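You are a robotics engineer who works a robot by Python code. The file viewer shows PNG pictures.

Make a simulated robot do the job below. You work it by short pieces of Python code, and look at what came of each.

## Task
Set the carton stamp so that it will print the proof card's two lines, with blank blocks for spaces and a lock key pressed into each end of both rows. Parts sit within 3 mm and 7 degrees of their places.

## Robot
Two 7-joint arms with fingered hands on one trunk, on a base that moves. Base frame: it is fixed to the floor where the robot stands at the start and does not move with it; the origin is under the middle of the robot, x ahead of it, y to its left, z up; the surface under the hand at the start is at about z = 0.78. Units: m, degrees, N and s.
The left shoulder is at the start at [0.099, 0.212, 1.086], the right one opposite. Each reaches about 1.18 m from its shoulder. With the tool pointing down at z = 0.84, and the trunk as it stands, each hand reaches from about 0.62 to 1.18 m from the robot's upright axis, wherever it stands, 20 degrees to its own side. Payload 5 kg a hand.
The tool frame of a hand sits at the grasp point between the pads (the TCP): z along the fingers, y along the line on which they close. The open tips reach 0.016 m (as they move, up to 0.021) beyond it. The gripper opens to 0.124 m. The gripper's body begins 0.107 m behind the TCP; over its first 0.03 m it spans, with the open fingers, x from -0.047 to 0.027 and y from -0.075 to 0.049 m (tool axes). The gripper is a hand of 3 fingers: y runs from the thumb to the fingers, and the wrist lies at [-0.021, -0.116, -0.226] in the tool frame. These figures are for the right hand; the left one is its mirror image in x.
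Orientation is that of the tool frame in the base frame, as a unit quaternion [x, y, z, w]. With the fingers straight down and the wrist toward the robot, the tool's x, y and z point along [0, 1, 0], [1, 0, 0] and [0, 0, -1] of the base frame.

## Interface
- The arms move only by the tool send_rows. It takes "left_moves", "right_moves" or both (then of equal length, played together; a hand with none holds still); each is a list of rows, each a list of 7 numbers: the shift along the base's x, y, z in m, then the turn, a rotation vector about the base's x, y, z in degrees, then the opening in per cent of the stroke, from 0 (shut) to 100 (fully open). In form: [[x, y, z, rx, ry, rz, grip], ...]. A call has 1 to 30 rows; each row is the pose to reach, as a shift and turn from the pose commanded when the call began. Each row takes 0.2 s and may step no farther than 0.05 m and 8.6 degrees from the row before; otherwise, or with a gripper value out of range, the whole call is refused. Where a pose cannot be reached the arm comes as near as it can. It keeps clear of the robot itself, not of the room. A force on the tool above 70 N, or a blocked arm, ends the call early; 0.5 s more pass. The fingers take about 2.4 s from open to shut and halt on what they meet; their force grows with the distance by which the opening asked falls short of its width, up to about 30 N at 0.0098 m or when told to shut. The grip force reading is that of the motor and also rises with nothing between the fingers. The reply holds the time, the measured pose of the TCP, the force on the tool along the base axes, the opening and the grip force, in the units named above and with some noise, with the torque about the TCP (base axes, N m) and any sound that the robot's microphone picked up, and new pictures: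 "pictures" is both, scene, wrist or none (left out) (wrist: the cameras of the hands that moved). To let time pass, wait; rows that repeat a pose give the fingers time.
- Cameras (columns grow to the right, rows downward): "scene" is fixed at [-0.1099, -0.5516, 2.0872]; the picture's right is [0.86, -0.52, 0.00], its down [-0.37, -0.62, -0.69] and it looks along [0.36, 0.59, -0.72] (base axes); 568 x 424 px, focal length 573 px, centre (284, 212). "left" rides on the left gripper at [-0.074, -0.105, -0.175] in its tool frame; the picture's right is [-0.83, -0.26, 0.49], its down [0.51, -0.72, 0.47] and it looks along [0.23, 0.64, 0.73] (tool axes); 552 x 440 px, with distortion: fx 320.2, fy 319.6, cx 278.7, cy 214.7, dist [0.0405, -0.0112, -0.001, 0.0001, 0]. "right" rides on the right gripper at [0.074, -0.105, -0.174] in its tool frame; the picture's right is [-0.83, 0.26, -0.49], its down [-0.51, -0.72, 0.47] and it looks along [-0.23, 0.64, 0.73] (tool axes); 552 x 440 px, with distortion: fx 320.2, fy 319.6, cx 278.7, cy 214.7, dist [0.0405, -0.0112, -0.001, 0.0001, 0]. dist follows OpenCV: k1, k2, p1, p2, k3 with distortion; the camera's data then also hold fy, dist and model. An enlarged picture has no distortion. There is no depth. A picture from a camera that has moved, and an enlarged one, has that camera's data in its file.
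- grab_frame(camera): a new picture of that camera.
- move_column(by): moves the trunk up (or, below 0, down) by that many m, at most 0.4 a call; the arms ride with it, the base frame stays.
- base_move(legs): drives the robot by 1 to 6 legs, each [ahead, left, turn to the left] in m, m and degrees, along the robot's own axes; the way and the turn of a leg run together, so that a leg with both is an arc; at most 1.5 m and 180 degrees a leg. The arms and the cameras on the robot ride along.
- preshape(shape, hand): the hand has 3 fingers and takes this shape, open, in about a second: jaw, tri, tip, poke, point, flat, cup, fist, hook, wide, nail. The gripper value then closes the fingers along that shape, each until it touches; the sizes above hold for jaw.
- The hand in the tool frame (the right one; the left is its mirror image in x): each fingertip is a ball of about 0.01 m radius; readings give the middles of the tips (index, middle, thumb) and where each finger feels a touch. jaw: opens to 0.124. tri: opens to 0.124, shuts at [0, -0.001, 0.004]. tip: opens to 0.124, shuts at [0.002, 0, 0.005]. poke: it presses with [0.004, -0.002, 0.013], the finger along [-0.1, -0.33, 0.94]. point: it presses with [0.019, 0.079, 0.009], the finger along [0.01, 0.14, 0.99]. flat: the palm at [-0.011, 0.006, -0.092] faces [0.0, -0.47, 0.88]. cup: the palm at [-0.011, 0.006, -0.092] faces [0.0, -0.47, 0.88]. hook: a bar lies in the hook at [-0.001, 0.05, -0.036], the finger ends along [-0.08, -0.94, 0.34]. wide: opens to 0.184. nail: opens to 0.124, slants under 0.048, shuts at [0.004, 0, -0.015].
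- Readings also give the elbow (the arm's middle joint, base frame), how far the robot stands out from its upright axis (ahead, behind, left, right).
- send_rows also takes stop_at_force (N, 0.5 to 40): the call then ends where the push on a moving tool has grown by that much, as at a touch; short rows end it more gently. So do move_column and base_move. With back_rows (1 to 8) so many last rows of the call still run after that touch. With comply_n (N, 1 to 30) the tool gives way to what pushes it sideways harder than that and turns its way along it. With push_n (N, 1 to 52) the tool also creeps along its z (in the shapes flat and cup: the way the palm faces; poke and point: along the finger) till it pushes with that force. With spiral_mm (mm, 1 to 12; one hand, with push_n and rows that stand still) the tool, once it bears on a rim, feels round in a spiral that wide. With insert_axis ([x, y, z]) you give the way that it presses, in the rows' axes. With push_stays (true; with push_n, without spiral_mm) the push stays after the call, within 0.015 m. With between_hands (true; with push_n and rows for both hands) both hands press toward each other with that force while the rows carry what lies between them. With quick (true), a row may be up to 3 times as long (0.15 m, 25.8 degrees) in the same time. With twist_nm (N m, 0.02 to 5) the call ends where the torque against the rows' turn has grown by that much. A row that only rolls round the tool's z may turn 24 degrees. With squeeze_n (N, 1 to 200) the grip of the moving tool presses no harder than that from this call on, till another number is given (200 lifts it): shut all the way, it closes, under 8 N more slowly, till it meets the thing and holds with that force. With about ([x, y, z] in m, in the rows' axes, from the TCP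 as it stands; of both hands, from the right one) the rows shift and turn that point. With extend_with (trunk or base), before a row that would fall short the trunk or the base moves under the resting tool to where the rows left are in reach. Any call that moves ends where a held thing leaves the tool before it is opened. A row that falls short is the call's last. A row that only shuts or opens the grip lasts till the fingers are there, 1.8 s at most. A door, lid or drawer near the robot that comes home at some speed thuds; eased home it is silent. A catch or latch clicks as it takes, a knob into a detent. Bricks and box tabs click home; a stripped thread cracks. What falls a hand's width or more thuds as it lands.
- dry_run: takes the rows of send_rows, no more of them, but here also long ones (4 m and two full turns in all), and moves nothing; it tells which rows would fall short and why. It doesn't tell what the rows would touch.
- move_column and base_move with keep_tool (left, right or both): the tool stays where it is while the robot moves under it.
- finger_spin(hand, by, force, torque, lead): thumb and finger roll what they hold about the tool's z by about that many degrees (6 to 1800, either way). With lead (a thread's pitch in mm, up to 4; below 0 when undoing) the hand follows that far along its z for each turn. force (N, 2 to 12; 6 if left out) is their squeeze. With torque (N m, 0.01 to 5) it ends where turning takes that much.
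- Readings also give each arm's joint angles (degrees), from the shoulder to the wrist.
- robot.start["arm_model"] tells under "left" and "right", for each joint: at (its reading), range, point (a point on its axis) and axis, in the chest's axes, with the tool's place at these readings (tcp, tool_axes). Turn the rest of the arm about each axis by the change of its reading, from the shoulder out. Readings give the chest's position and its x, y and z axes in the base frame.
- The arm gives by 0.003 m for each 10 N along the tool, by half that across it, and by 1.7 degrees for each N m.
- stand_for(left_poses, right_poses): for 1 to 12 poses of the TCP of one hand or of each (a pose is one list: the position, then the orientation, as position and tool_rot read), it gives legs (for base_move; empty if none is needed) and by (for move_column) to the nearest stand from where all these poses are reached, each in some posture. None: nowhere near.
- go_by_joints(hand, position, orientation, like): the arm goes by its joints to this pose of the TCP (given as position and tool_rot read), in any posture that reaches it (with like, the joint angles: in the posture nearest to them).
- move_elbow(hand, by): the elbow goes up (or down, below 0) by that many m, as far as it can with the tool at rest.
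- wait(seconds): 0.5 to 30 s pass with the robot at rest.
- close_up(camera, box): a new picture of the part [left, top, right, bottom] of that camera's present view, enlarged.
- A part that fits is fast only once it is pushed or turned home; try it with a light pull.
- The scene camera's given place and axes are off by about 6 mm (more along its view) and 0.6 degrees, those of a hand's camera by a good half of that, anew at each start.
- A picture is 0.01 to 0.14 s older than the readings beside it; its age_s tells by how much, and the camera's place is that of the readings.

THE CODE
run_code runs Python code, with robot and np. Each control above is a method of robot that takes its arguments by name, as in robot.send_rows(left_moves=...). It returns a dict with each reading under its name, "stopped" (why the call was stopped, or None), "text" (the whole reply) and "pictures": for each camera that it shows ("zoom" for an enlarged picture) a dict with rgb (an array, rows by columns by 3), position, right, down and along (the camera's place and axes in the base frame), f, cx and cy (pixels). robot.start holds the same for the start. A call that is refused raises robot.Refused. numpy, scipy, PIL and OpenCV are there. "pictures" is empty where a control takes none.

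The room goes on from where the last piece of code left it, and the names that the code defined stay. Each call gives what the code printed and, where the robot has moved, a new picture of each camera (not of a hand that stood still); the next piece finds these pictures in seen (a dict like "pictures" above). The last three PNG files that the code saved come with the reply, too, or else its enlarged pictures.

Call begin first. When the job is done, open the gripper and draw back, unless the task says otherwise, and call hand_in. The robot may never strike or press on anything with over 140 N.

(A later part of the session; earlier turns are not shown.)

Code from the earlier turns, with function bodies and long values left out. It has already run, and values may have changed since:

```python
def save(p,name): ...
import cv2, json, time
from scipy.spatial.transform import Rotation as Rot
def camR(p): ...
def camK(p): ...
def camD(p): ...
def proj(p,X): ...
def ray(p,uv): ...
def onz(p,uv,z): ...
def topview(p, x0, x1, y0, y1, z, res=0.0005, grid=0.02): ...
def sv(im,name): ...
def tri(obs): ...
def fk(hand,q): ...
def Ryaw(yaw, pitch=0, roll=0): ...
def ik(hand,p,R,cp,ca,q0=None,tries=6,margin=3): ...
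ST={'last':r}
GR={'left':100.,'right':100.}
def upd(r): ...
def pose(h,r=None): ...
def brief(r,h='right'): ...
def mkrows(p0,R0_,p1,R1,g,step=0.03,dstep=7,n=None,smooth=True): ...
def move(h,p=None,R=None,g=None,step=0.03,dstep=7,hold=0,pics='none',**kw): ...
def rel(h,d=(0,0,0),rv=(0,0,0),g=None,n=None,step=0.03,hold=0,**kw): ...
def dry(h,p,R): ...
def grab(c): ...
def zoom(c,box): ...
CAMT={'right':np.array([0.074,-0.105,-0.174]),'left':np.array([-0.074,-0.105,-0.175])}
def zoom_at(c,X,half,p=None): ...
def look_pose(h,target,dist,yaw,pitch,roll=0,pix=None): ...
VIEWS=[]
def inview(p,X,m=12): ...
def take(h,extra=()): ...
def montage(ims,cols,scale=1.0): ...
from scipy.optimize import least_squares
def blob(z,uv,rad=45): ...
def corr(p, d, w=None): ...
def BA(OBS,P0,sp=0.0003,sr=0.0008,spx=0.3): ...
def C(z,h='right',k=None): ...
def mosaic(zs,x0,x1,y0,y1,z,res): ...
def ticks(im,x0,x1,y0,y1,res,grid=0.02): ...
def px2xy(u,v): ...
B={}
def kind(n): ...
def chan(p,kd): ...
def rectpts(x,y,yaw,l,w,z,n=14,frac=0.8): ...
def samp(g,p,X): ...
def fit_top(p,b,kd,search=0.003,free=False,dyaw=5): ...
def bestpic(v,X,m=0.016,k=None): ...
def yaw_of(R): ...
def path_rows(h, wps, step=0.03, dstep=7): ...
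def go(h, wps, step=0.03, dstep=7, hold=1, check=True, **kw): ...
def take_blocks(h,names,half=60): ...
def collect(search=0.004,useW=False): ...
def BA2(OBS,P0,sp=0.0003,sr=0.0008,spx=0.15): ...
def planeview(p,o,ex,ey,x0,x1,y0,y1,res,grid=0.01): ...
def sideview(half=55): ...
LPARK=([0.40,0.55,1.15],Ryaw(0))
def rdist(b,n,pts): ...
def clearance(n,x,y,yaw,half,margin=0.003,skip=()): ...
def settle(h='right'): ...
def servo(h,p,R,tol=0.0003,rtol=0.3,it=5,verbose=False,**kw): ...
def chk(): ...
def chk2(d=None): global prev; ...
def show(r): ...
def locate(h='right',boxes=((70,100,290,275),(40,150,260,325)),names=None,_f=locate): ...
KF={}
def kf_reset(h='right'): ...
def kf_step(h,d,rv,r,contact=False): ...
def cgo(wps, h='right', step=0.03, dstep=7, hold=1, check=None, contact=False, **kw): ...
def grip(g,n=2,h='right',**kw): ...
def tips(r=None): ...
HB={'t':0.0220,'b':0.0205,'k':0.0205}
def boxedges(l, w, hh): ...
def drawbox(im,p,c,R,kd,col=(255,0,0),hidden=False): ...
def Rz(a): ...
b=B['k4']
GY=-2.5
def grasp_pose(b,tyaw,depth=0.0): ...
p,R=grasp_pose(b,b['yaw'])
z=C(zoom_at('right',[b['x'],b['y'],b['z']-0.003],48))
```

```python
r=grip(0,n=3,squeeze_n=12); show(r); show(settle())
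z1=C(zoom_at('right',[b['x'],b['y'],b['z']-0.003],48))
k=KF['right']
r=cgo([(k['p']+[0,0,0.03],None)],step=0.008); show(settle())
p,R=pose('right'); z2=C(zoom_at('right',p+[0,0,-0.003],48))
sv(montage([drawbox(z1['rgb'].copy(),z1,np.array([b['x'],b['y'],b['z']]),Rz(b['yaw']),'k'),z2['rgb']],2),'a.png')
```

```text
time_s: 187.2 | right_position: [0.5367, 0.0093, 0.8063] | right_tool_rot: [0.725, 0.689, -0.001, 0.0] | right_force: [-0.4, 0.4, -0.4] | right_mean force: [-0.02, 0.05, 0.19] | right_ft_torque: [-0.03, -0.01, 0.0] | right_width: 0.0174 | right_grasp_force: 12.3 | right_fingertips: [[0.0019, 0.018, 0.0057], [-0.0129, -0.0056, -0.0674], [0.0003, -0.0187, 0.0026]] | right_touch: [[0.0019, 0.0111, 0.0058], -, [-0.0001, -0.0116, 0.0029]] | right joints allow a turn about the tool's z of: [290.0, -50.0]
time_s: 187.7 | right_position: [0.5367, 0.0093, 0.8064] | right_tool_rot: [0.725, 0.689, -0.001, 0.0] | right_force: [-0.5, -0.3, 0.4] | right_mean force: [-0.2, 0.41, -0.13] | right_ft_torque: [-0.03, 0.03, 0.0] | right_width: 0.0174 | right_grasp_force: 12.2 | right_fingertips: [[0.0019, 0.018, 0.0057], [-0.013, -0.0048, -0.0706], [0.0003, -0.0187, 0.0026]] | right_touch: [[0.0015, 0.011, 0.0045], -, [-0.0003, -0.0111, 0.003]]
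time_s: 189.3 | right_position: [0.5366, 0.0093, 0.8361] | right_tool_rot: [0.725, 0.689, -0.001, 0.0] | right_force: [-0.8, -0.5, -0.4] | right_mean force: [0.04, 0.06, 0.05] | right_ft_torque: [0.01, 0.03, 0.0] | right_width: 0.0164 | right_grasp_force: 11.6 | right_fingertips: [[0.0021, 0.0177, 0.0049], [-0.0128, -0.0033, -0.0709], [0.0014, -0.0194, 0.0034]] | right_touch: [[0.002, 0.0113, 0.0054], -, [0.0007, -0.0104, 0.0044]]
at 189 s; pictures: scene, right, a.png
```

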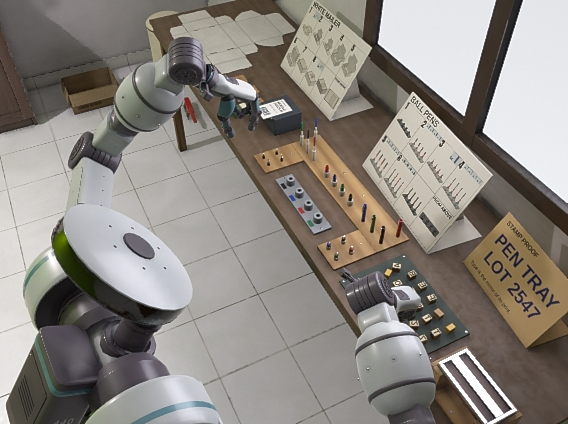

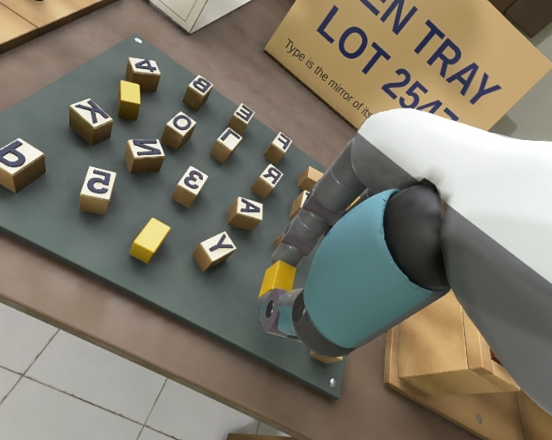

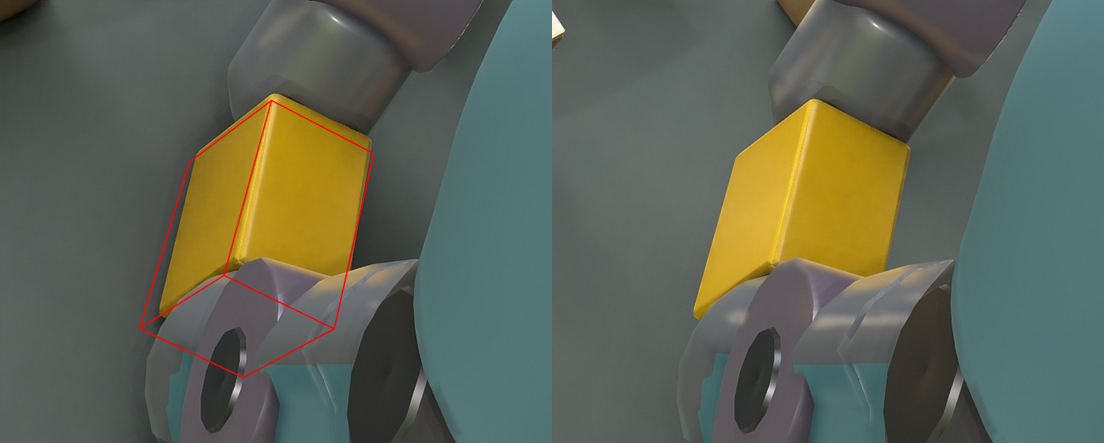

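```python
SY=-4.4; S0=np.array([0.5734,-0.2326,0.8730])
EU=Rz(SY)[:,0]; EV=Rz(SY)[:,1]; EZ=np.array([0,0,1.])
def spt(u,v,w=0): return S0+EU*u+EV*v+EZ*w
def suv(X): d=np.array(X)-S0; return np.array([d@EU,d@EV,d[2]])
k=KF['right']
cgo([(k['p']+[0,0,0.09],None),(spt(0.022,0.0705,0.06),Ryaw(SY+GY)),(spt(0.022,0.0705,0.030),None)])
pL,RL=look_pose('left',spt(0.0,0.02,0.02),0.42,-94,-36,0,(400,200)); print(pL,pL+RL@CAMT['left'])
r=go('left',[([0.60,0.20,1.08],Ryaw(-60,-15)),(pL,RL)]); print(r['left_elbow'],r['left_joint angles'])
show(settle())
p,R=pose('right')
zr=C(zoom_at('right',p+[0,0,-0.015],60)); zl=C(zoom_at('left',p+[0,0,-0.015],46),'left')
sv(montage([zr['rgb'],zl['rgb']],2),'a.png')
sv(planeview(zl,spt(0,0.0775,0),-EU,-EZ,-0.06,0.03,-0.045,0.015,0.0001,0.005),'b.png')
```

```text
[ 0.7052 -0.0197  0.9648] [0.6445 0.1728 1.0446]
[0.3431, 0.3397, 0.9425] [100.6, 5.7, -29.8, 53.4, 99.3, -80.8, -63.7]
time_s: 199.0 | right_position: [0.5981, -0.1638, 0.9028] | right_tool_rot: [0.749, 0.663, 0.0, 0.003] | right_force: [0.3, -0.6, 0.1] | right_mean force: [-0.03, -0.04, -0.34] | right_ft_torque: [0.02, 0.05, -0.03] | right_width: 0.0163 | right_grasp_force: 11.9 | right_fingertips: [[0.0021, 0.0177, 0.0049], [-0.0128, -0.0033, -0.0709], [0.0015, -0.0192, 0.0032]] | right_touch: [[0.0019, 0.0112, 0.0047], -, [0.0011, -0.0116, 0.0044]]
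at 199 s; pictures: scene, right, left, a.png, b.png
```

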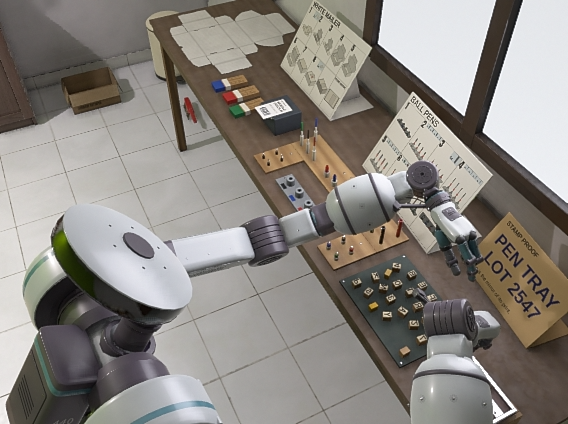

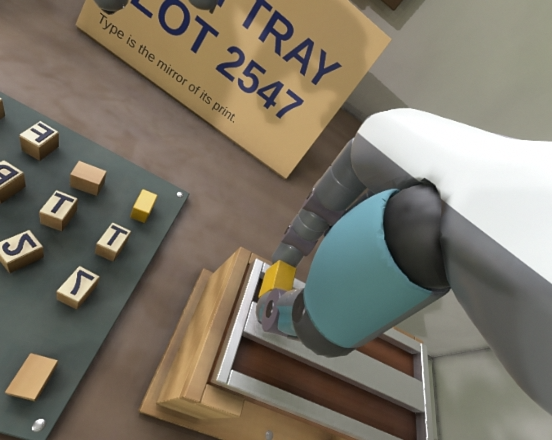

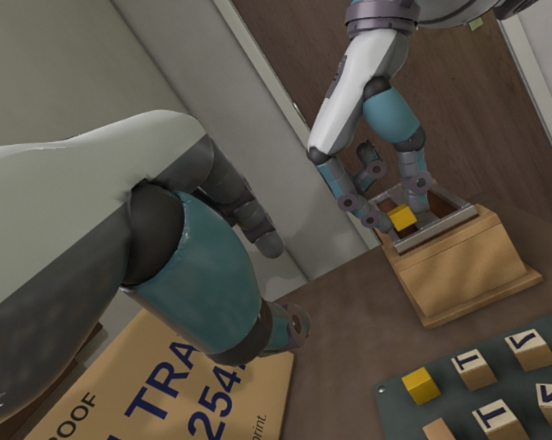

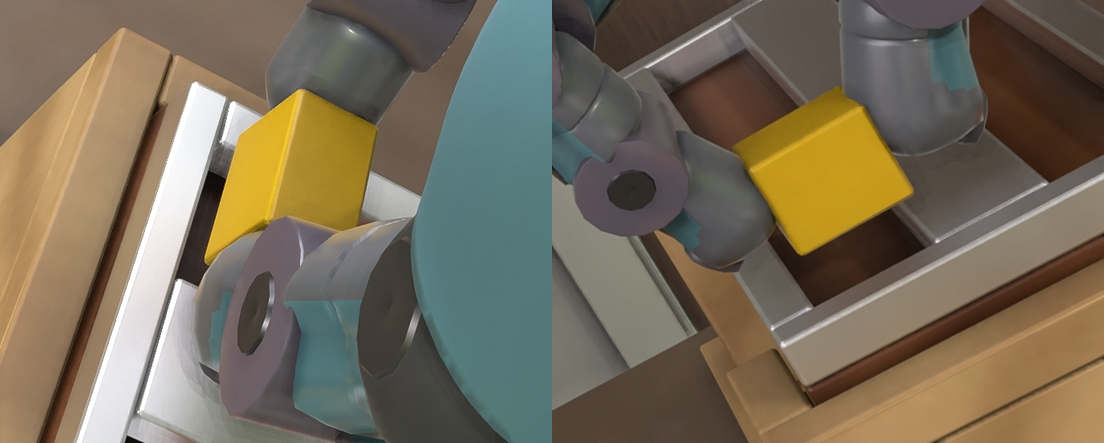

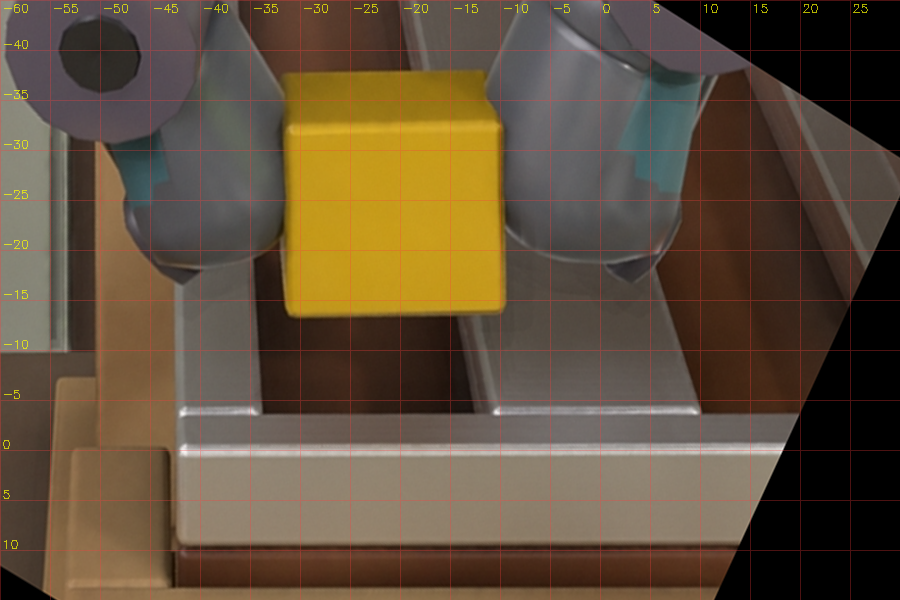

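```python
SIZE={'t':(0.022,0.016,0.0215),'b':(0.022,0.016,0.0200),'k':(0.022,0.014,0.0200)}
RAD={'t':0.0002,'b':0.0002,'k':0.0006,'s':0.0006}
SL=0.158
def stamp_boxes():
    # (centre of top face in stamp frame, size)
    return [((0.0375,0,0),(0.008,SL,0.009)),((0,0,0),(0.021,SL,0.009)),((-0.0375,0,0),(0.008,SL,0.009)),((0,SL/2+0.003,0),(0.083,0.006,0.009)),((0,-SL/2-0.003,0),(0.083,0.006,0.009))]
def edge_samples(size,rad,cam,c,R,sp=0.001,tags=('top','side','bot'),trim=0.0015):
    # returns local points on the rounded edges that face the camera, their directions, silhouette flags
    l,w,hh=size; out=[]
    cl=R.T@(np.array(cam)-c)
    for a,b_,n1,n2,tag in boxedges(l,w,hh):
        if tag not in tags: continue
        L=np.linalg.norm(b_-a); t=(b_-a)/L; v=cl-(a+b_)/2; v/=np.linalg.norm(v)
        f1,f2=v@n1,v@n2
        if f1<=0 and f2<=0: continue
        sil=(f1<=0 or f2<=0)
        if not sil and min(f1,f2)<0.12: continue
        if sil:
            m=np.cross(t,v); m/=np.linalg.norm(m); m*=np.sign(m@(n1+n2))
        else: m=(n1+n2)/np.sqrt(2)
        off=-rad*(n1+n2)+rad*m
        for s in np.arange(trim,L-trim+1e-6,sp): out.append((a+t*s+off,t,sil,tag))
    return out
def hits_box(o,X,c,R,size,grow=0.0):
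    l,w,hh=size; lo=np.array([-l/2,-w/2,-hh])-grow; hi=np.array([l/2,w/2,0])+grow
    ol=R.T@(o-c); d=(X-o)@R
    with np.errstate(all='ignore'):
        t1=(lo-ol)/d; t2=(hi-ol)/d
    tn=np.minimum(t1,t2).max(1); tf=np.maximum(t1,t2).min(1)
    return (tn<tf)&(tn<1-0.0012/np.linalg.norm(d,axis=1))&(tf>0)
def hand_spheres():
    p,R=pose('right'); I,T=tips(); S=[]
    def chain(a,b_,ra,rb,n=5):
        for t in np.linspace(0,1,n): S.append((p+R@(a+(b_-a)*t),ra+(rb-ra)*t))
    J=T+[0,-0.013,-0.021]; chain(T,J,0.0118,0.013)
    for dx in (-0.008,0.008): S.append((p+R@(J+[dx,0,0]),0.0145))
    chain(J,np.array([0,-0.042,-0.06]),0.015,0.015); chain(np.array([-0.002,-0.04,-0.066]),np.array([-0.004,-0.02,-0.11]),0.018,0.027)
    J=I+[0,0.014,-0.015]; chain(I,J,0.011,0.014); chain(J,np.array([0.002,0.05,-0.07]),0.014,0.014)
    return S
def hits_sph(o,X,S):
    d=X-o; L=np.linalg.norm(d,axis=1); d=d/L[:,None]; hit=np.zeros(len(X),bool)
    for c,r_ in S:
        t=d@(c-o); d2=((c-o)**2).sum()-t*t
        hit|=(d2<r_*r_)&(t-np.sqrt(np.maximum(r_*r_-d2,0))<L+0.0003)
    return hit
def prep(p):
    if 'f32' not in p:
        im=np.sqrt(p['rgb'].astype(np.float32)*255); p['f32']=cv2.GaussianBlur(im,(0,0),0.9)
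    return p['f32']
def profile(p,X,T,rg):
    uv=proj(p,X); t=proj(p,X+T*1e-4)-uv; t/=np.linalg.norm(t,axis=1,keepdims=True); n=np.c_[-t[:,1],t[:,0]]
    ts=np.arange(-rg,rg+0.01,0.5); im=prep(p)
    def S(o):
        q=uv[:,None]+n[:,None]*(ts+o)[None,:,None]; acc=0
        for a in (-2,0,2):
            qq=(q+t[:,None]*a).astype(np.float32); acc=acc+cv2.remap(im,qq[...,0],qq[...,1],cv2.INTER_LINEAR,borderMode=cv2.BORDER_REPLICATE)
        return acc/3
    g=np.linalg.norm(S(1.5)-S(-1.5),axis=2)
    return uv,n,ts,g
def inside(p,X,m=6):
    uv=proj(p,X); return (uv[:,0]>m)&(uv[:,0]<p['rgb'].shape[1]-m)&(uv[:,1]>m)&(uv[:,1]<p['rgb'].shape[0]-m)
def track(groups,xf,sig,x0=None,ranges=(0.002,0.0012,0.0006,0.0004,0.0003),coarse=None):
    # groups: (pic,localX,localT,weight,...) ; xf(x,gi)->(c,R); sig: prior sigmas
    sig=np.array(sig,float); x=np.zeros(len(sig)) if x0 is None else np.array(x0,float)
    def world(x,gi):
        c,R=xf(x,gi); return c+groups[gi][1]@R.T,groups[gi][2]@R.T
    def jac(x,gi,uv,n):
        J=[]
        for i in range(len(x)):
            xx=x.copy(); xx[i]+=sig[i]*0.01; J.append(((proj(groups[gi][0],world(xx,gi)[0])-uv)*n).sum(1)*100)
        return np.array(J).T
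    pxm=[g[0]['f']/np.linalg.norm(world(x,i)[0].mean(0)-g[0]['position']) for i,g in enumerate(groups)]
    if coarse:
        rgs=np.random.default_rng(1); PR=[]
        for gi,g in enumerate(groups):
            X,T=world(x,gi); uv,n,ts,gr=profile(g[0],X,T,int(coarse*pxm[gi]))
            from scipy.ndimage import gaussian_filter1d,maximum_filter1d
            gr=gaussian_filter1d(maximum_filter1d(np.minimum(gr,30),5,axis=1),2,axis=1); PR.append((jac(x,gi,uv,n),ts,gr,g[3]))
        mu=np.zeros(len(x)); sc=1.0
        for it in range(5):
            Z=mu+sc*rgs.standard_normal((1500,len(x))); Z[0]=mu; tot=-12*((Z+x/sig)**2).sum(1)
            for J,ts,gr,wt in PR:
                i=np.clip(np.round((Z@J.T-ts[0])*2).astype(int),0,len(ts)-1); tot=tot+(gr[np.arange(len(gr))[None],i]*wt).sum(1)
            mu=Z[tot.argmax()]; sc*=0.55
        x=x+mu*sig
    for rg in ranges:
        Js=[];ds=[];ws=[];info=[]
        for gi,g in enumerate(groups):
            X,T=world(x,gi); uv,n,ts,gr=profile(g[0],X,T,max(2,round(rg*pxm[gi])))
            i=(gr*np.exp(-0.5*(ts/(1.2*ts[-1]))**2)).argmax(1); m=gr[np.arange(len(i)),i]
            ok=(m>6)&(i>0)&(i<len(ts)-1)
            Js.append(jac(x,gi,uv,n)/pxm[gi]); ds.append(ts[i]/pxm[gi]); ws.append(ok*g[3]*np.minimum(m/20,1)); info.append((uv+n*ts[i][:,None],ok))
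        J=np.vstack(Js); d=np.concatenate(ds); w0=np.concatenate(ws); s0=max(0.00015,rg/4); z=np.zeros(len(x))
        for _ in range(5):
            e=d-J@z; w=w0/(1+(e/s0)**2)/(0.0004**2)
            H=J.T@(J*w[:,None])+np.eye(len(x)); z=np.linalg.solve(H,J.T@(w*d)-x/sig)
        x=x+z*sig
    e=d-J@z; good=(w0>0)&(np.abs(e)<0.00025)
    return x,np.sqrt(np.diag(np.linalg.inv(H)))*sig,good.mean(),info
PLACED={}
def occl(p,X,S,boxes):
    o=np.array(p['position']); hid=hits_sph(o,X,S) if S else np.zeros(len(X),bool)
    for c,R,size,gw in boxes: hid|=hits_box(o,X,c,R,size,gw)
    return hid
def placed_boxes(skip=None,grow=0.001):
    return [(spt(*q['uvw']),Rz(SY),SIZE[kind(n)],grow) for n,q in PLACED.items() if n!=skip]
def fit_stamp(pics,S,boxes,rot=0.003):
    # one camera; returns the corrected pictures, in whose frame the stamp is where the model has it
    Rs=Rz(SY); G=[]; SB=[(spt(*c),Rs,sz,0) for c,sz in stamp_boxes()]
    for p in pics:
        Xs=[];Ts=[];Ws=[]
        for bi,(c,sz) in enumerate(stamp_boxes()):
            for X,t,sil,tag in edge_samples(sz,RAD['s'],p['position'],spt(*c),Rs,0.0015,('top',)):
                if bi<3 and abs(t[0])>0.5: continue
                Xs.append(X+c); Ts.append(t); Ws.append(1.0 if sil else 0.25)
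        Xs=np.array(Xs);Ts=np.array(Ts);Ws=np.array(Ws); Xw=S0+Xs@Rs.T
        ok=inside(p,Xw,10)&~occl(p,Xw,S,boxes)
        if ok.sum()>3: G.append((p,Xs[ok],Ts[ok],Ws[ok]))
    o=np.array(pics[0]['position'])
    def xf(x,gi):
        Rw=Rot.from_rotvec(x[3:]).as_matrix(); return o+Rw@(S0-o)+x[:3],Rw@Rs
    x,sd,q,info=track(G,xf,[0.0015]*3+[rot]*3,coarse=0.006,ranges=(0.0008,0.0005,0.0004))
    Rw=Rot.from_rotvec(x[3:]).as_matrix()
    def back(X): return o+Rw.T@(np.array(X)-o-x[:3])
    out=[]
    for p in pics:
        n=dict(p); n['position']=back(o); Rn=Rw.T@camR(p); n['right'],n['down'],n['along']=Rn.T; out.append(n)
    return out,back,Rw.T,q
def fit_block(pics,kd,c0,R0b,S,boxes,sig=(0.001,0.001,0.001,0.04,0.06,0.05),coarse=0.004):
    G=[]
    for p in pics:
        E=edge_samples(SIZE[kd],RAD[kd],p['position'],c0,R0b,0.0008,trim=0.0012)
        Xs=np.array([e[0] for e in E]);Ts=np.array([e[1] for e in E]);Ws=np.array([1.0 if (e[2] or (kd=='t' and e[3]=='top')) else 0.3 for e in E])
        Xw=c0+Xs@R0b.T; ok=inside(p,Xw)&~occl(p,Xw,S,boxes)
        if ok.sum()>3: G.append((p,Xs[ok],Ts[ok],Ws[ok]))
    piv=np.array([0,0,-0.004])
    def xf(x,gi):
        R=R0b@Rot.from_rotvec(x[3:]).as_matrix(); return c0+R0b@(x[:3]+piv)-R@piv,R
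    x,sd,q,info=track(G,xf,sig,coarse=coarse,ranges=(0.0008,0.0005,0.0004,0.0003))
    c,R=xf(x,0); return c,R,sd,q,[(g[0],i) for g,i in zip(G,info)]
def draw(p,boxes,pts=None):
    im=p['rgb'].copy()
    for c,R,size,col in boxes:
        for a,b_,n1,n2,tag in boxedges(*size):
            A=c+R@a; Bq=c+R@b_; v=np.array(p['position'])-(A+Bq)/2
            if (v@(R@n1)>0 or v@(R@n2)>0) and (col!=(0,255,255) or tag=='top'):
                uv=np.clip(proj(p,[A,Bq]),-1e5,1e5); cv2.line(im,tuple(int(x) for x in np.round(uv[0]*16)),tuple(int(x) for x in np.round(uv[1]*16)),col,1,cv2.LINE_AA,4)
    if pts is not None:
        for (u,v),ok in zip(*pts):
            if ok: cv2.circle(im,(int(round(u)),int(round(v))),1,(0,0,255),-1)
    return im
HELD={'kd':'k','c':np.array([0.0015,0,0.0005]),'R':Ryaw(GY).T@np.eye(3)}
def measure(use_left=True,pic='a.png',quiet=False):
    p,R=pose('right'); kd=HELD['kd']; c0=p+R@HELD['c']; Rb=R@HELD['R']; S=hand_spheres()
    tgt=c0+[0,0,-0.012]; bx=placed_boxes()+[(c0,Rb,SIZE[kd],0.003)]
    fr=grab('right'); pr=[C(zoom_at('right',tgt,50,fr)),C(zoom_at('right',spt(0,suv(p)[1]+0.005),110,fr))]
    pr,back,Rw,q1=fit_stamp(pr,S,bx); pics=[pr[0]]; q2=0
    pt=back(p); Rt=Rw@R; c0=back(c0); Rb=Rw@Rb; S=[(back(c),r_) for c,r_ in S]
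    if use_left:
        fl=grab('left'); pl=[C(zoom_at('left',tgt,46,fl),'left'),C(zoom_at('left',spt(0,0),75,fl),'left')]
        pl,_,_,q2=fit_stamp(pl,S,bx,0.005); pics.append(pl[0])
    SB=[(spt(*c),Rz(SY),sz,0.0005) for c,sz in stamp_boxes()]
    c,Rb,sd,q,info=fit_block(pics,kd,c0,Rb,S,placed_boxes()+SB)
    HELD['c']=Rt.T@(c-pt); HELD['R']=Rt.T@Rb
    bot=suv(c+Rb@[0,0,-SIZE[kd][2]]); ang=Rot.from_matrix(Rz(SY).T@Rb).as_rotvec(degrees=True)
    if not quiet: print('top',np.round(suv(c)*1000,2),'bot',np.round(bot*1000,2),'ang',np.round(ang,1),'inhand',np.round(HELD['c']*1000,1),'true-cmd',np.round(Rz(SY).T@(pt-KF['right']['p'])*1000,1),'q %.2f %.2f %.2f'%(q1,q2,q))
    if pic:
        sv(montage([draw(pp,[(c,Rb,SIZE[kd],(255,0,0))]+[(a,b_,s_,(0,255,255)) for a,b_,s_,_ in SB],i) for pp,i in info],2),pic)
    return {'c':c,'R':Rb,'bot':bot,'top':suv(c),'ang':ang,'pt':pt,'Rt':Rt,'q':(q1,q2,q),'pics':pics,'sd':sd}
t=time.time(); m=measure(); print(time.time()-t,m['sd'])
```

```text
top [20.26 71.18 28.36] bot [20.17 71.66  8.37] ang [1.4 0.2 0.3] inhand [ 1.9  0.8 -0.6] true-cmd [-1.5 -1.1 -2.2] q 0.46 0.83 0.78
6.3685948848724365 [0.0002 0.0001 0.0001 0.0078 0.0122 0.0123]
at 199 s; pictures: a.png
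```

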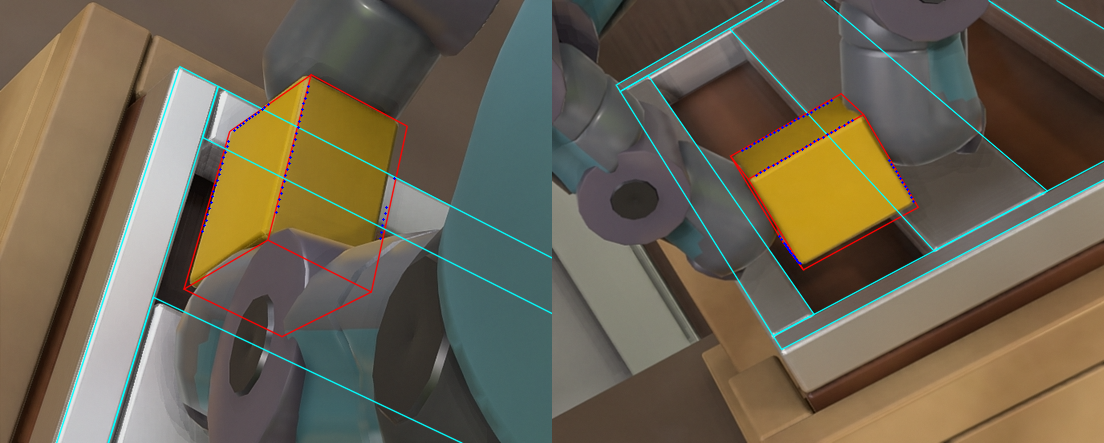

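```python
SD={'A':0.0415,'I':0.0335,'M':0.0105,'L':0.079,'E':0.006,'h':0.0}
def stamp_boxes(d=None):
    d=d or SD; A,I,M,L,E,h=[d[k] for k in 'AIMLEh']
    return [(((A+I)/2,0,0),(A-I,2*L,0.009)),((0,0,0),(2*M,2*L,0.009)),((-(A+I)/2,0,0),(A-I,2*L,0.009)),((0,L+E/2,h),(2*A,E,0.009+h)),((0,-L-E/2,h),(2*A,E,0.009+h))]
use=[0,1,2,3,14,15,21,22,23]
rowsJ=[]; PICS={}
for k in use:
    v=VIEWS[k]; zs=[C(z,v['hand']) for n,z in v['z'].items() if n[0] in 'ct' and n!='tw']
    out,back,Rw,q=fit_stamp(zs,None,[]); PICS[k]=out
    print(k,round(q,2),np.round((back(S0)-S0)*1000,2),np.round(Rot.from_matrix(Rw).as_rotvec()*1000,1))
# mean edge profiles (in mm along the outward normal, on the top plane) per edge and view
import itertools
def edge_off(p,X,Nrm):
    ts=np.arange(-0.0015,0.00151,0.00005); im=prep(p).mean(2)
    XX=X[:,None]+Nrm[None,None]*ts[None,:,None]
    a=samp(im,p,XX-Nrm*0.00012)-samp(im,p,XX+Nrm*0.00012)
    return ts[a.argmax(1)],a.max(1)
for k in use:
    s='%d cam %s: '%(k,np.round(suv(PICS[k][0]['position']),2))
    for nm,ax,pos,sg in [('A+',0,0.0415,1),('I+',0,0.0335,-1),('M+',0,0.0105,1),('M-',0,-0.0105,-1),('I-',0,-0.0335,1),('A-',0,-0.0415,-1),('E+',1,0.085,1),('L+',1,0.079,-1),('L-',1,-0.079,1),('E-',1,-0.085,-1)]:
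        tt=np.linspace(-0.075,0.075,60) if ax==0 else np.r_[np.linspace(0.013,0.031,12),-np.linspace(0.013,0.031,12)]
        X=np.array([spt(pos,t_) if ax==0 else spt(t_,pos) for t_ in tt]); Nrm=(EU if ax==0 else EV)*sg; o=[]
        for p in PICS[k]:
            ok=inside(p,X,15)
            if ok.sum(): d,mm=edge_off(p,X[ok],Nrm); o+=list(d[mm>10])
        facing=(np.array(PICS[k][0]['position'])-X.mean(0))@Nrm>0
        if len(o)>5: s+='%s%s %.1f  '%(nm,'f' if facing else 's',(pos+sg*np.median(o))*1000)
    print(s)
```

```text
0 0.9 [ 0.06 -0.65 -4.79] [-0.3  0.1 -0.5]
1 0.82 [ 0.89  4.71 -2.6 ] [5.9 6.4 0.6]
2 0.97 [ 1.77 -0.69 -4.49] [ 0.2 -1.6 -1. ]
3 0.92 [ 0.4   1.16 -3.22] [ 1.9  1.1 -0.5]
14 0.78 [-0.66 -0.46 -5.09] [ 8.3 -0.9 -1.6]
15 0.98 [ 1.89  0.74 -6.84] [ 1.1 -6.  -0.5]
21 0.85 [-0.54  0.08 -3.76] [ 3.9  1.2 -1.4]
22 0.88 [ 0.28  0.56 -5.35] [ 2.  -0.3  0.5]
23 0.96 [ 2.54 -0.33 -4.72] [-1.2 -3.2 -3.3]
0 cam [0.01 0.   0.27]: A+s 41.5  I+f 32.4  M+s 10.5  I-f -33.2  A-s -41.5  E+s 85.0  L+f 79.1  L-f -78.3  E-s -84.9  
1 cam [-0.14 -0.04  0.28]: A+s 41.5  I+f 33.3  M+s 10.2  M-f -10.5  I-s -33.7  A-f -41.7  L+f 80.2  
2 cam [-0.09  0.04  0.29]: A+s 41.3  I+f 33.3  M+s 10.2  M-f -10.4  I-s -33.4  A-f -43.0  E+s 85.1  L+f 79.1  L-f -78.1  E-s -85.0  
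3 cam [-0.04  0.1   0.3 ]: A+s 41.5  I+f 33.1  M+s 10.3  M-f -11.6  I-s -33.5  A-f -42.1  E+f 86.0  L+s 79.2  L-f -77.8  E-s -84.8  
14 cam [-0.09  0.15  0.31]: A+s 41.4  I+f 33.2  M+s 10.2  M-f -10.6  I-s -33.5  A-f -43.0  E+f 85.4  L+s 78.6  L-f -77.8  
15 cam [-0.11  0.03  0.33]: A+s 41.3  I+f 33.4  M+s 10.1  M-f -10.4  I-s -33.5  A-f -41.2  E+s 85.1  L+f 79.1  L-f -78.2  E-s -85.0  
21 cam [-0.01  0.02  0.25]: A+s 41.4  I+f 33.4  M+s 10.4  M-s -10.4  I-f -33.3  A-s -41.5  E+s 85.0  L+f 79.0  L-f -78.1  E-s -84.9  
22 cam [ 0.   -0.04  0.25]: A+s 41.5  I+f 32.2  M+s 10.4  M-s -10.4  I-f -33.2  A-s -41.5  L-f -78.3  E-s -85.0  
23 cam [-0.16  0.01  0.22]: A+s 41.2  I+f 32.8  M+s 10.0  M-f -10.7  I-s -33.6  A-f -41.3  E+s 85.0  L+f 79.1  L-f -78.1  E-s -84.9
at 199 s; pictures: none, as the robot has not moved
```

```python
def prep(p):
    if 'f32' not in p: p['f32']=cv2.GaussianBlur(p['rgb'].astype(np.float32),(0,0),0.9)
    return p['f32']
EDG=[('A',0,1,1),('I',0,1,-1),('M',0,1,1),('M',0,-1,-1),('I',0,-1,1),('A',0,-1,-1),('O',1,1,1),('L',1,1,-1),('L',1,-1,1),('O',1,-1,-1)]
val={'A':0.0415,'I':0.0335,'M':0.0105,'O':0.085,'L':0.079}
EO=[]
for k in use:
    v=VIEWS[k]; raw=[C(z,v['hand']) for n,z in v['z'].items() if n[0] in 'ct' and n!='tw']
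    for nm,ax,sd_,sg in EDG:
        pos=val[nm]*sd_
        tt=np.linspace(-0.075,0.075,40) if ax==0 else (np.r_[np.linspace(0.013,0.031,8),-np.linspace(0.013,0.031,8)])
        X=np.array([spt(pos,t_) if ax==0 else spt(t_,pos) for t_ in tt]); Nrm=(EU if ax==0 else EV)*sg
        for p,p_raw in zip(PICS[k],raw):
            p.pop('f32',None)
            ok=inside(p,X,15)&(((np.array(p['position'])-X)@Nrm)<0.01)
            if ok.sum():
                d,mm=edge_off(p,X[ok],Nrm); Y=(X[ok]+Nrm*d[:,None])[(mm>12)&(np.abs(d)<0.0008)]
                if len(Y):
                    for dd in ray(p_raw,proj(p,Y)): EO.append((use.index(k),nm,ax,sd_,sg,p_raw['position'],dd))
print(len(EO))
kk=np.array([e[0] for e in EO]); nmi=np.array(['AIMOL'.index(e[1]) for e in EO]); ax=np.array([e[2] for e in EO]); sdd=np.array([e[3] for e in EO]); sgg=np.array([e[4] for e in EO]); OO=np.array([e[5] for e in EO]); DD=np.array([e[6] for e in EO])
def resS(x,raw=False):
    c=S0+x[:3]; Rs=Rz(SY)@Rot.from_rotvec(x[3:6]).as_matrix(); dim=np.array([val[a] for a in 'AIMOL'])+x[6:11]; hE=x[11]; Wv=x[12:].reshape(-1,6)
    o=(OO+Wv[kk,:3]-c)@Rs; d=Rot.from_rotvec(Wv[kk,3:]).apply(DD)@Rs
    rad=0.0006; i=np.arange(len(o)); a0=o[i,ax]; da=d[i,ax]
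    pe=dim[nmi]*sdd-sgg*rad; ze=-rad+hE*(ax==1)
    nrm=np.hypot(da,d[:,2]); dist=((a0-pe)*(-d[:,2])+(o[:,2]-ze)*da)/nrm*sgg
    e=dist-rad
    if raw: return e
    return np.r_[e/0.0004,(Wv/np.r_[[0.0005]*3,[0.0012]*3]).ravel(),x[3:5]/0.002,hE/0.001]
s=least_squares(resS,np.zeros(12+6*len(use)),x_scale=0.001,loss='soft_l1',f_scale=1)
x=s.x; print(S0+x[:3],np.degrees(x[3:6]),dict(zip('AIMOL',np.round((np.array([val[a] for a in 'AIMOL'])+x[6:11])*1000,2))),x[11]*1000,np.std(resS(x,True))*1000)
print(np.round(x[12:].reshape(-1,6)*1000,1))
```

```text
1671
[ 0.5731 -0.2329  0.8745] [-0.0712 -0.0687  0.0849] {'A': np.float64(42.08), 'I': np.float64(33.62), 'M': np.float64(10.56), 'O': np.float64(86.11), 'L': np.float64(79.28)} 0.277188292761473 0.09581914781266523
[[-0.  -0.7  0.4 -0.8  0.1  0.1]
 [ 0.  -0.  -0.2 -0.2  0.3  0.2]
 [ 0.3 -0.2  0.5 -0.7 -0.7 -0.1]
 [ 0.   0.7  0.3  0.5 -0.   0.3]
 [-1.1  0.1 -0.5  1.1  0.4 -2.1]
 [ 0.3  0.5 -1.2  0.7 -0.1  0.7]
 [-0.6  0.1  1.2  0.7  0.8 -0.7]
 [ 0.1 -0.1 -0.2 -0.   0.1  1.2]
 [ 0.3 -0.2 -0.2 -0.3  0.1 -0.6]]
at 199 s; pictures: none, as the robot has not moved
```

```python
SD={'A':0.04208,'I':0.03362,'M':0.01056,'L':0.0793,'E':0.0068,'h':0.0}
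S0=np.array([0.5731,-0.2329,0.8745]); SY=-4.32; EU=Rz(SY)[:,0]; EV=Rz(SY)[:,1]
def fit_size(n,views):
    b=B[n]; kd=kind(n); c0=np.array([b['x'],b['y'],b['z']]); Rb=Rz(b['yaw']); sz=np.array(SIZE[kd]); out=[]
    for k in views:
        bp=bestpic(VIEWS[k],c0+[0,0,-0.008],m=0.018,k=k)
        if bp is None: continue
        p=bp[1]; E=edge_samples(SIZE[kd],RAD[kd],p['position'],c0,Rb,0.0008)
        E=[e for e in E if e[2] or (kd=='t' and e[3]=='top')]
        out.append((p,np.array([e[0] for e in E]),np.array([e[1] for e in E]),np.ones(len(E))))
    def xf(x,gi): return c0+x[:3],Rb@Rz(x[3])@np.diag(1+x[4:7]/sz)
    x,sd,q,info=track(out,xf,[0.001,0.001,0.001,1,0.001,0.001,0.002],ranges=(0.0012,0.0008,0.0005,0.0004))
    print(n,len(out),'size',np.round((sz+x[4:7])*1000,2),'top %.4f bottom %.4f'%(c0[2]+x[2],c0[2]+x[2]-sz[2]-x[6]),round(q,2))
for n in ['k3','k4','k1','b1','b2','A','Y','O','N','R']: fit_size(n,[4,5,6,7,16,17,18,19,20])
```

```text
k3 8 size [21.72 13.57 19.58] top 0.8074 bottom 0.7879 1.0
k4 7 size [21.75 13.72 19.22] top 0.8074 bottom 0.7882 1.0
k1 9 size [21.85 13.63 19.01] top 0.8075 bottom 0.7885 0.86
b1 8 size [21.76 15.84 18.84] top 0.8069 bottom 0.7881 0.98
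b2 7 size [21.85 15.72 18.8 ] top 0.8070 bottom 0.7882 0.74
A 9 size [21.55 15.56 20.5 ] top 0.8082 bottom 0.7877 0.92
Y 9 size [21.6  15.59 20.15] top 0.8082 bottom 0.7880 0.87
O 8 size [21.71 15.5  20.68] top 0.8084 bottom 0.7877 0.91
N 8 size [21.65 15.57 20.49] top 0.8084 bottom 0.7879 0.9
R 9 size [21.69 15.64 20.34] top 0.8083 bottom 0.7879 0.95
at 199 s; pictures: none, as the robot has not moved
```

```python
SIZE={'t':(0.0217,0.0157,0.0204),'b':(0.0218,0.0158,0.0190),'k':(0.0218,0.0137,0.0193)}
MATZ=0.788
m=measure()
pl=m['pics'][1]
im=planeview(pl,spt(0,m['top'][1]),-EU,-EZ,-0.06,0.02,-0.045,0.005,0.0001,0.005)
I,T=tips()
for c_,rr in ((I,0.0097),(T,0.0105)):
    q=suv(m['pt']+m['Rt']@c_); print(q*1000)
    cv2.circle(im,(int((-q[0]+0.06)/0.0001),int((-q[2]+0.045)/0.0001)),int(rr/0.0001),(0,255,0),1)
sv(im,'b.png')
```

```text
top [20.66 72.32 28.83] bot [20.37 72.66  9.54] ang [1.  0.8 0.8] inhand [2.1 1.6 0.2] true-cmd [-2.2 -0.4  0.6] q 0.94 0.74 0.91
[36.7933 71.5681 24.2382]
[-0.1014 72.6992 25.7746]
at 199 s; pictures: a.png, b.png
```

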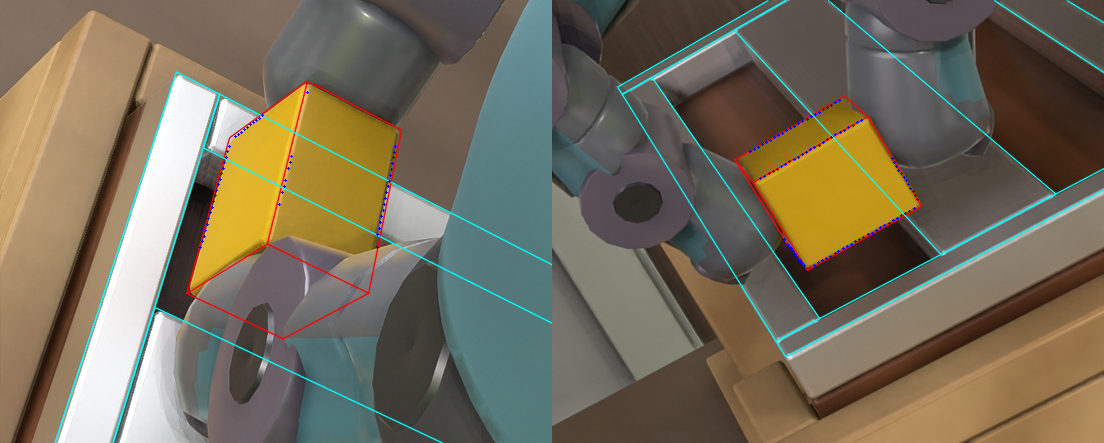

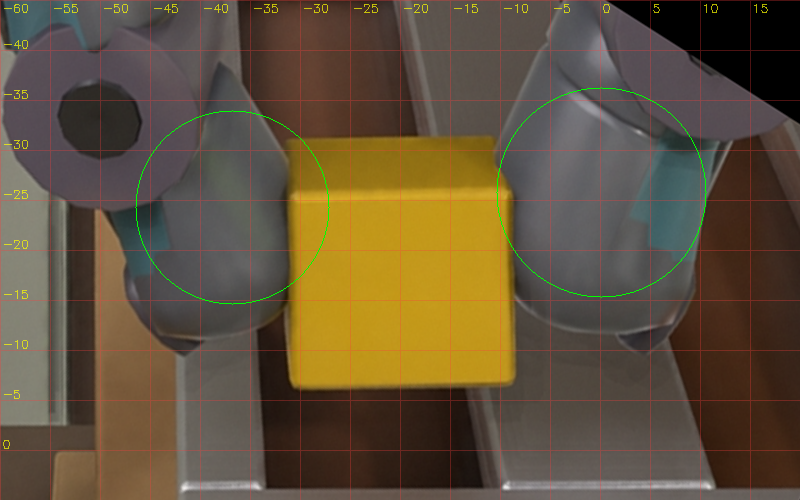

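```python
LMID=([0.60,0.20,1.10],Ryaw(-60,-15))
def left_park():
    if pose('left')[0][1]<0.45:
        p,R=pose('left'); r=go('left',[(p+[0,0.03,0.05],R),LMID,LPARK],step=0.045,dstep=8)
def left_watch():
    if pose('left')[0][1]>0.3:
        r=go('left',[LMID,(pL+[0,0.03,0.05],RL),(pL,RL)],step=0.04,dstep=8); print('left elbow',r['left_elbow'],r['left_force'])
PC=np.array([0.0013,0.0014,0.0044])   # where the middle of a part's top face should be, in the tool frame as the camera sees it
OPEN=24
def set_down(n,x,y,byaw,tyaw):
    # tyaw: the tool's yaw; lowers the held part to the mat, opens and rises
    k=KF['right']; R=Ryaw(tyaw); hh=SIZE[kind(n)][2]
    p=np.array([x,y,MATZ+hh])-R@HELD['c']
    cgo([(p+[0,0,0.04],R),(p+[0,0,0.006],R)])
    r=cgo([(p+[0,0,-0.003],R)],step=0.001,hold=1,stop_at_force=1.5); brief(r); print('dz',pose('right')[0][2]-p[2])
    r=grip(OPEN,n=3); k=KF['right']
    cgo([(k['p']+[0,0,0.012],None)],step=0.004); cgo([(KF['right']['p']+[0,0,0.018],None)],step=0.01)
    B[n].update(x=x,y=y,yaw=byaw)
left_park()
k=KF['right']; b=B['k4']
cgo([(k['p']+[0,0,0.035],None),([b['x'],b['y'],0.935],Ryaw(GY))])
set_down('k4',b['x'],b['y'],0,GY)
def see_block(n,pic=None,coarse=0.005,sig=(0.002,0.002,0.0002,0.001,0.001,0.06)):
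    b=B[n]; kd=kind(n); c0=np.array([b['x'],b['y'],MATZ+SIZE[kd][2]])
    z=C(zoom_at('right',c0+[0,0,-0.007],50))
    others=[(np.array([q['x'],q['y'],MATZ+SIZE[kind(m)][2]]),Rz(q['yaw']),SIZE[kind(m)],0.001) for m,q in B.items() if m!=n and not q.get('placed')]
    c,R,sd,q,info=fit_block([z],kd,c0,Rz(b['yaw']),hand_spheres(),others,sig=sig,coarse=coarse)
    yaw=b['yaw']+Rot.from_matrix(Rz(b['yaw']).T@R).as_rotvec(degrees=True)[2]
    im=draw(z,[(c,R,SIZE[kd],(255,0,0))],info[0][1])
    if pic: sv(im,pic)
    return c,yaw,q,im
settle(); print(see_block('k4','a.png')[:3])
```

```text
STOPPED stopped in row 11 (right hand): the force on the tool changed by as much as was asked; the commanded pose now lies on the row's line, as far along as the tool got
right t 209.8 pos [0.5354 0.008  0.806 ] F [-0.2, 0.6, 0.9] w 0.0171 gf 11.8 stop stopped in row 11 (right hand): the force on the tool changed by as much as was asked; the commanded pose now lies on the row's line, as far along as the tool got
    right_touch [[0.0017, 0.01, 0.0046], None, [0.0004, -0.0111, 0.0026]]
    right joints allow a turn about the tool's z of [290.0, -50.0]
    stopped in row 11 (right hand) the force on the tool changed by as much as was asked; the commanded pose now lies on the row's line, as far along as the tool got
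dz -0.001534438046229103
(array([0.5354, 0.0092, 0.8073]), np.float64(-0.13792446408338388), np.float64(0.9701492537313433))
at 214 s; pictures: scene, right, left, a.png
```

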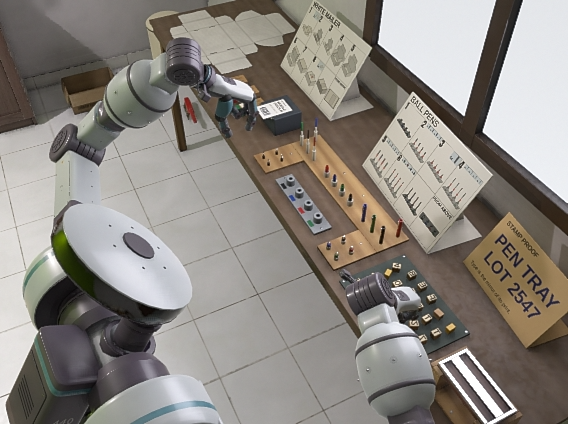

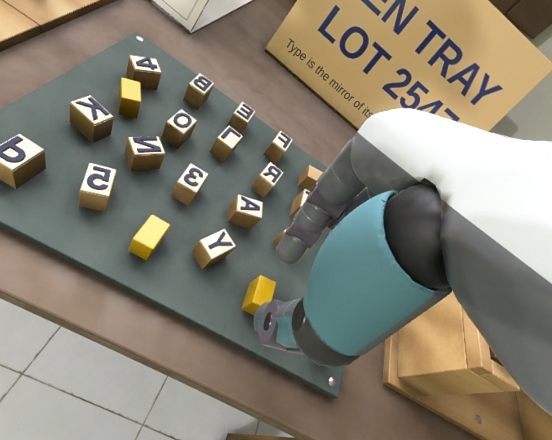

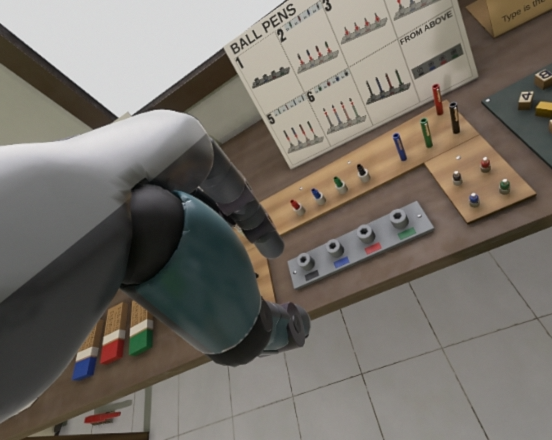

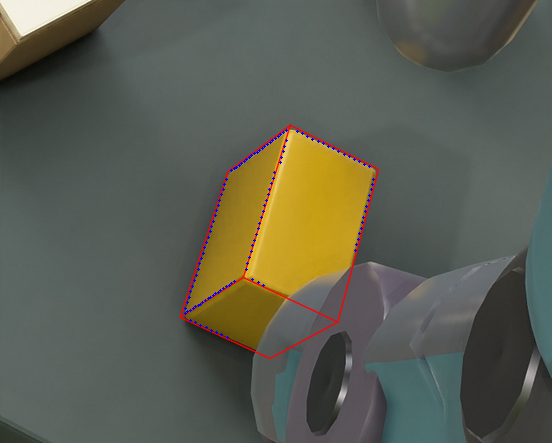

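```python
SQ=12
def pick(n,tyaw,narrow=False,openg=None,zup=0.94,maxtry=12):
    b=B[n]; kd=kind(n); top=MATZ+SIZE[kd][2]; R=Ryaw(tyaw+GY); k=KF['right']
    og=openg or (OPEN-5 if narrow else OPEN)
    if abs(GR['right']-og)>0.1: grip(og,n=2)
    tgt=lambda: np.array([b['x'],b['y'],top])-R@PC
    p0=k['p']; over_stamp=p0[1]<-0.09; zt=max(zup if over_stamp else 0.86,min(p0[2],0.95))
    wps=[(np.r_[p0[:2],max(zt,p0[2])],None)] if p0[2]<zt-0.002 else []
    if over_stamp: wps+=[([min(max(b['x'],0.55),0.62),max(-0.07,min(b['y'],0.0)),zt],Ryaw(np.clip(tyaw,-40,0)))]
    cgo(wps+[(np.r_[tgt()[:2],zt],R),(tgt()+[0,0,0.022],R)])
    c,yaw,q,im=see_block(n); print(n,'seen',c,round(yaw,1),round(q,2))
    if q<0.6: sv(im,'a.png'); raise Exception('poor fit')
    dyaw=yaw-b['yaw']; b.update(x=(c[0]+b['x'])/2 if abs(c[0]-b['x'])<0.002 else c[0],y=(c[1]+b['y'])/2 if abs(c[1]-b['y'])<0.002 else c[1],yaw=yaw)
    tyaw+=dyaw; R=Ryaw(tyaw+GY); aim=tgt()
    r=cgo([(aim,R)],step=0.004,stop_at_force=3)
    if r['stopped']:
        print(r['right_force'],pose('right')[0]-aim)
        cgo([(KF['right']['p']+[0,0,0.02],None)],step=0.005); raise Exception('touched on the way down')
    for it in range(maxtry):
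        c,yaw,q,im=see_block(n,coarse=0.004); p,Rt=pose('right'); e=Rt.T@(c-p)-PC
        ok=abs(e[0])<0.0007+0.00004*it and abs(e[1])<0.0011 and abs(e[2])<0.0006+0.00003*it and q>0.6
        if ok: break
        if q>0.6: aim=aim+0.3*np.clip(Rt@e,-0.002,0.002)
        cgo([(aim+[0,0,0.0005*(1 if it%2 else -1)],None)],hold=1)
    print(' tries',it+1,'e',np.round(e*1000,1),'q',round(q,2))
    if not ok: sv(im,'a.png'); raise Exception('no good landing')
    r=grip(0,n=3,squeeze_n=SQ); print(' grip',r['right_width'],r['right_grasp_force'],r.get('right_touch'),r['right_force'])
    HELD.update(n=n,kd=kd,c=np.array([e[0]+PC[0],PC[1],e[2]+PC[2]]),R=Rt.T@Rz(yaw),tyaw=tyaw+GY,byaw=yaw)
    r=cgo([(KF['right']['p']+[0,0,0.035],None)],step=0.008); print(' lifted',r['right_width'],r['right_grasp_force'],r['stopped'])
    b['placed']=True
    return im
def to_slot(u,v,hover=0.008):
    # carries the held part over its slot, bottom 'hover' above the rails
    Rb=Rz(SY); 
    R=Rb@HELD['R'].T
    if abs(yaw_of(R)-SY)>90: HELD['R']=HELD['R']@Rz(180); R=Rb@HELD['R'].T
    R=Ryaw(yaw_of(R))
    p=spt(u,v,hover+SIZE[HELD['kd']][2])-R@HELD['c']; p0=KF['right']['p']
    cgo([(np.r_[p0[:2],0.90],None),([0.59,min(p0[1],-0.02),0.945],Ryaw(np.clip(HELD['tyaw'],-50,0))),(np.r_[p[:2],0.945],R),(p+[0,0,0.01],R)])
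    cgo([(p,R)],step=0.005)
im=pick('k4',0)
to_slot(0.022,0.0712)
left_watch(); settle()
m=measure()
def sidepic(m,name='b.png'):
    u=m['top'][0]
    im=planeview(m['pics'][1],spt(u,m['top'][1]),-EU,-EZ,-0.045,0.045,-0.035,0.012,0.000125,0.005)
    if name: sv(im,name)
    return im
sidepic(m)
```

```text
k4 seen [0.5352 0.0098 0.8073] -0.4 0.99
 tries 1 e [-0.2  0.3  0. ] q 0.78
 grip 0.0203 12.2 [[0.0019, 0.0106, 0.0053], None, [0.002, -0.0117, 0.0039]] [-0.3, 0.2, 0.2]
 lifted 0.0203 12.1 None
left elbow [0.3428, 0.3471, 0.944] [-0.1, 0.2, 0.7]
top [21.86 68.96 26.66] bot [22.04 69.31  7.37] ang [ 1.1 -0.5  1.8] inhand [-0.7  2.5  4.7] true-cmd [-0.9 -0.  -0.2] q 0.91 0.71 0.98
at 229 s; pictures: scene, right, left, a.png, b.png
```

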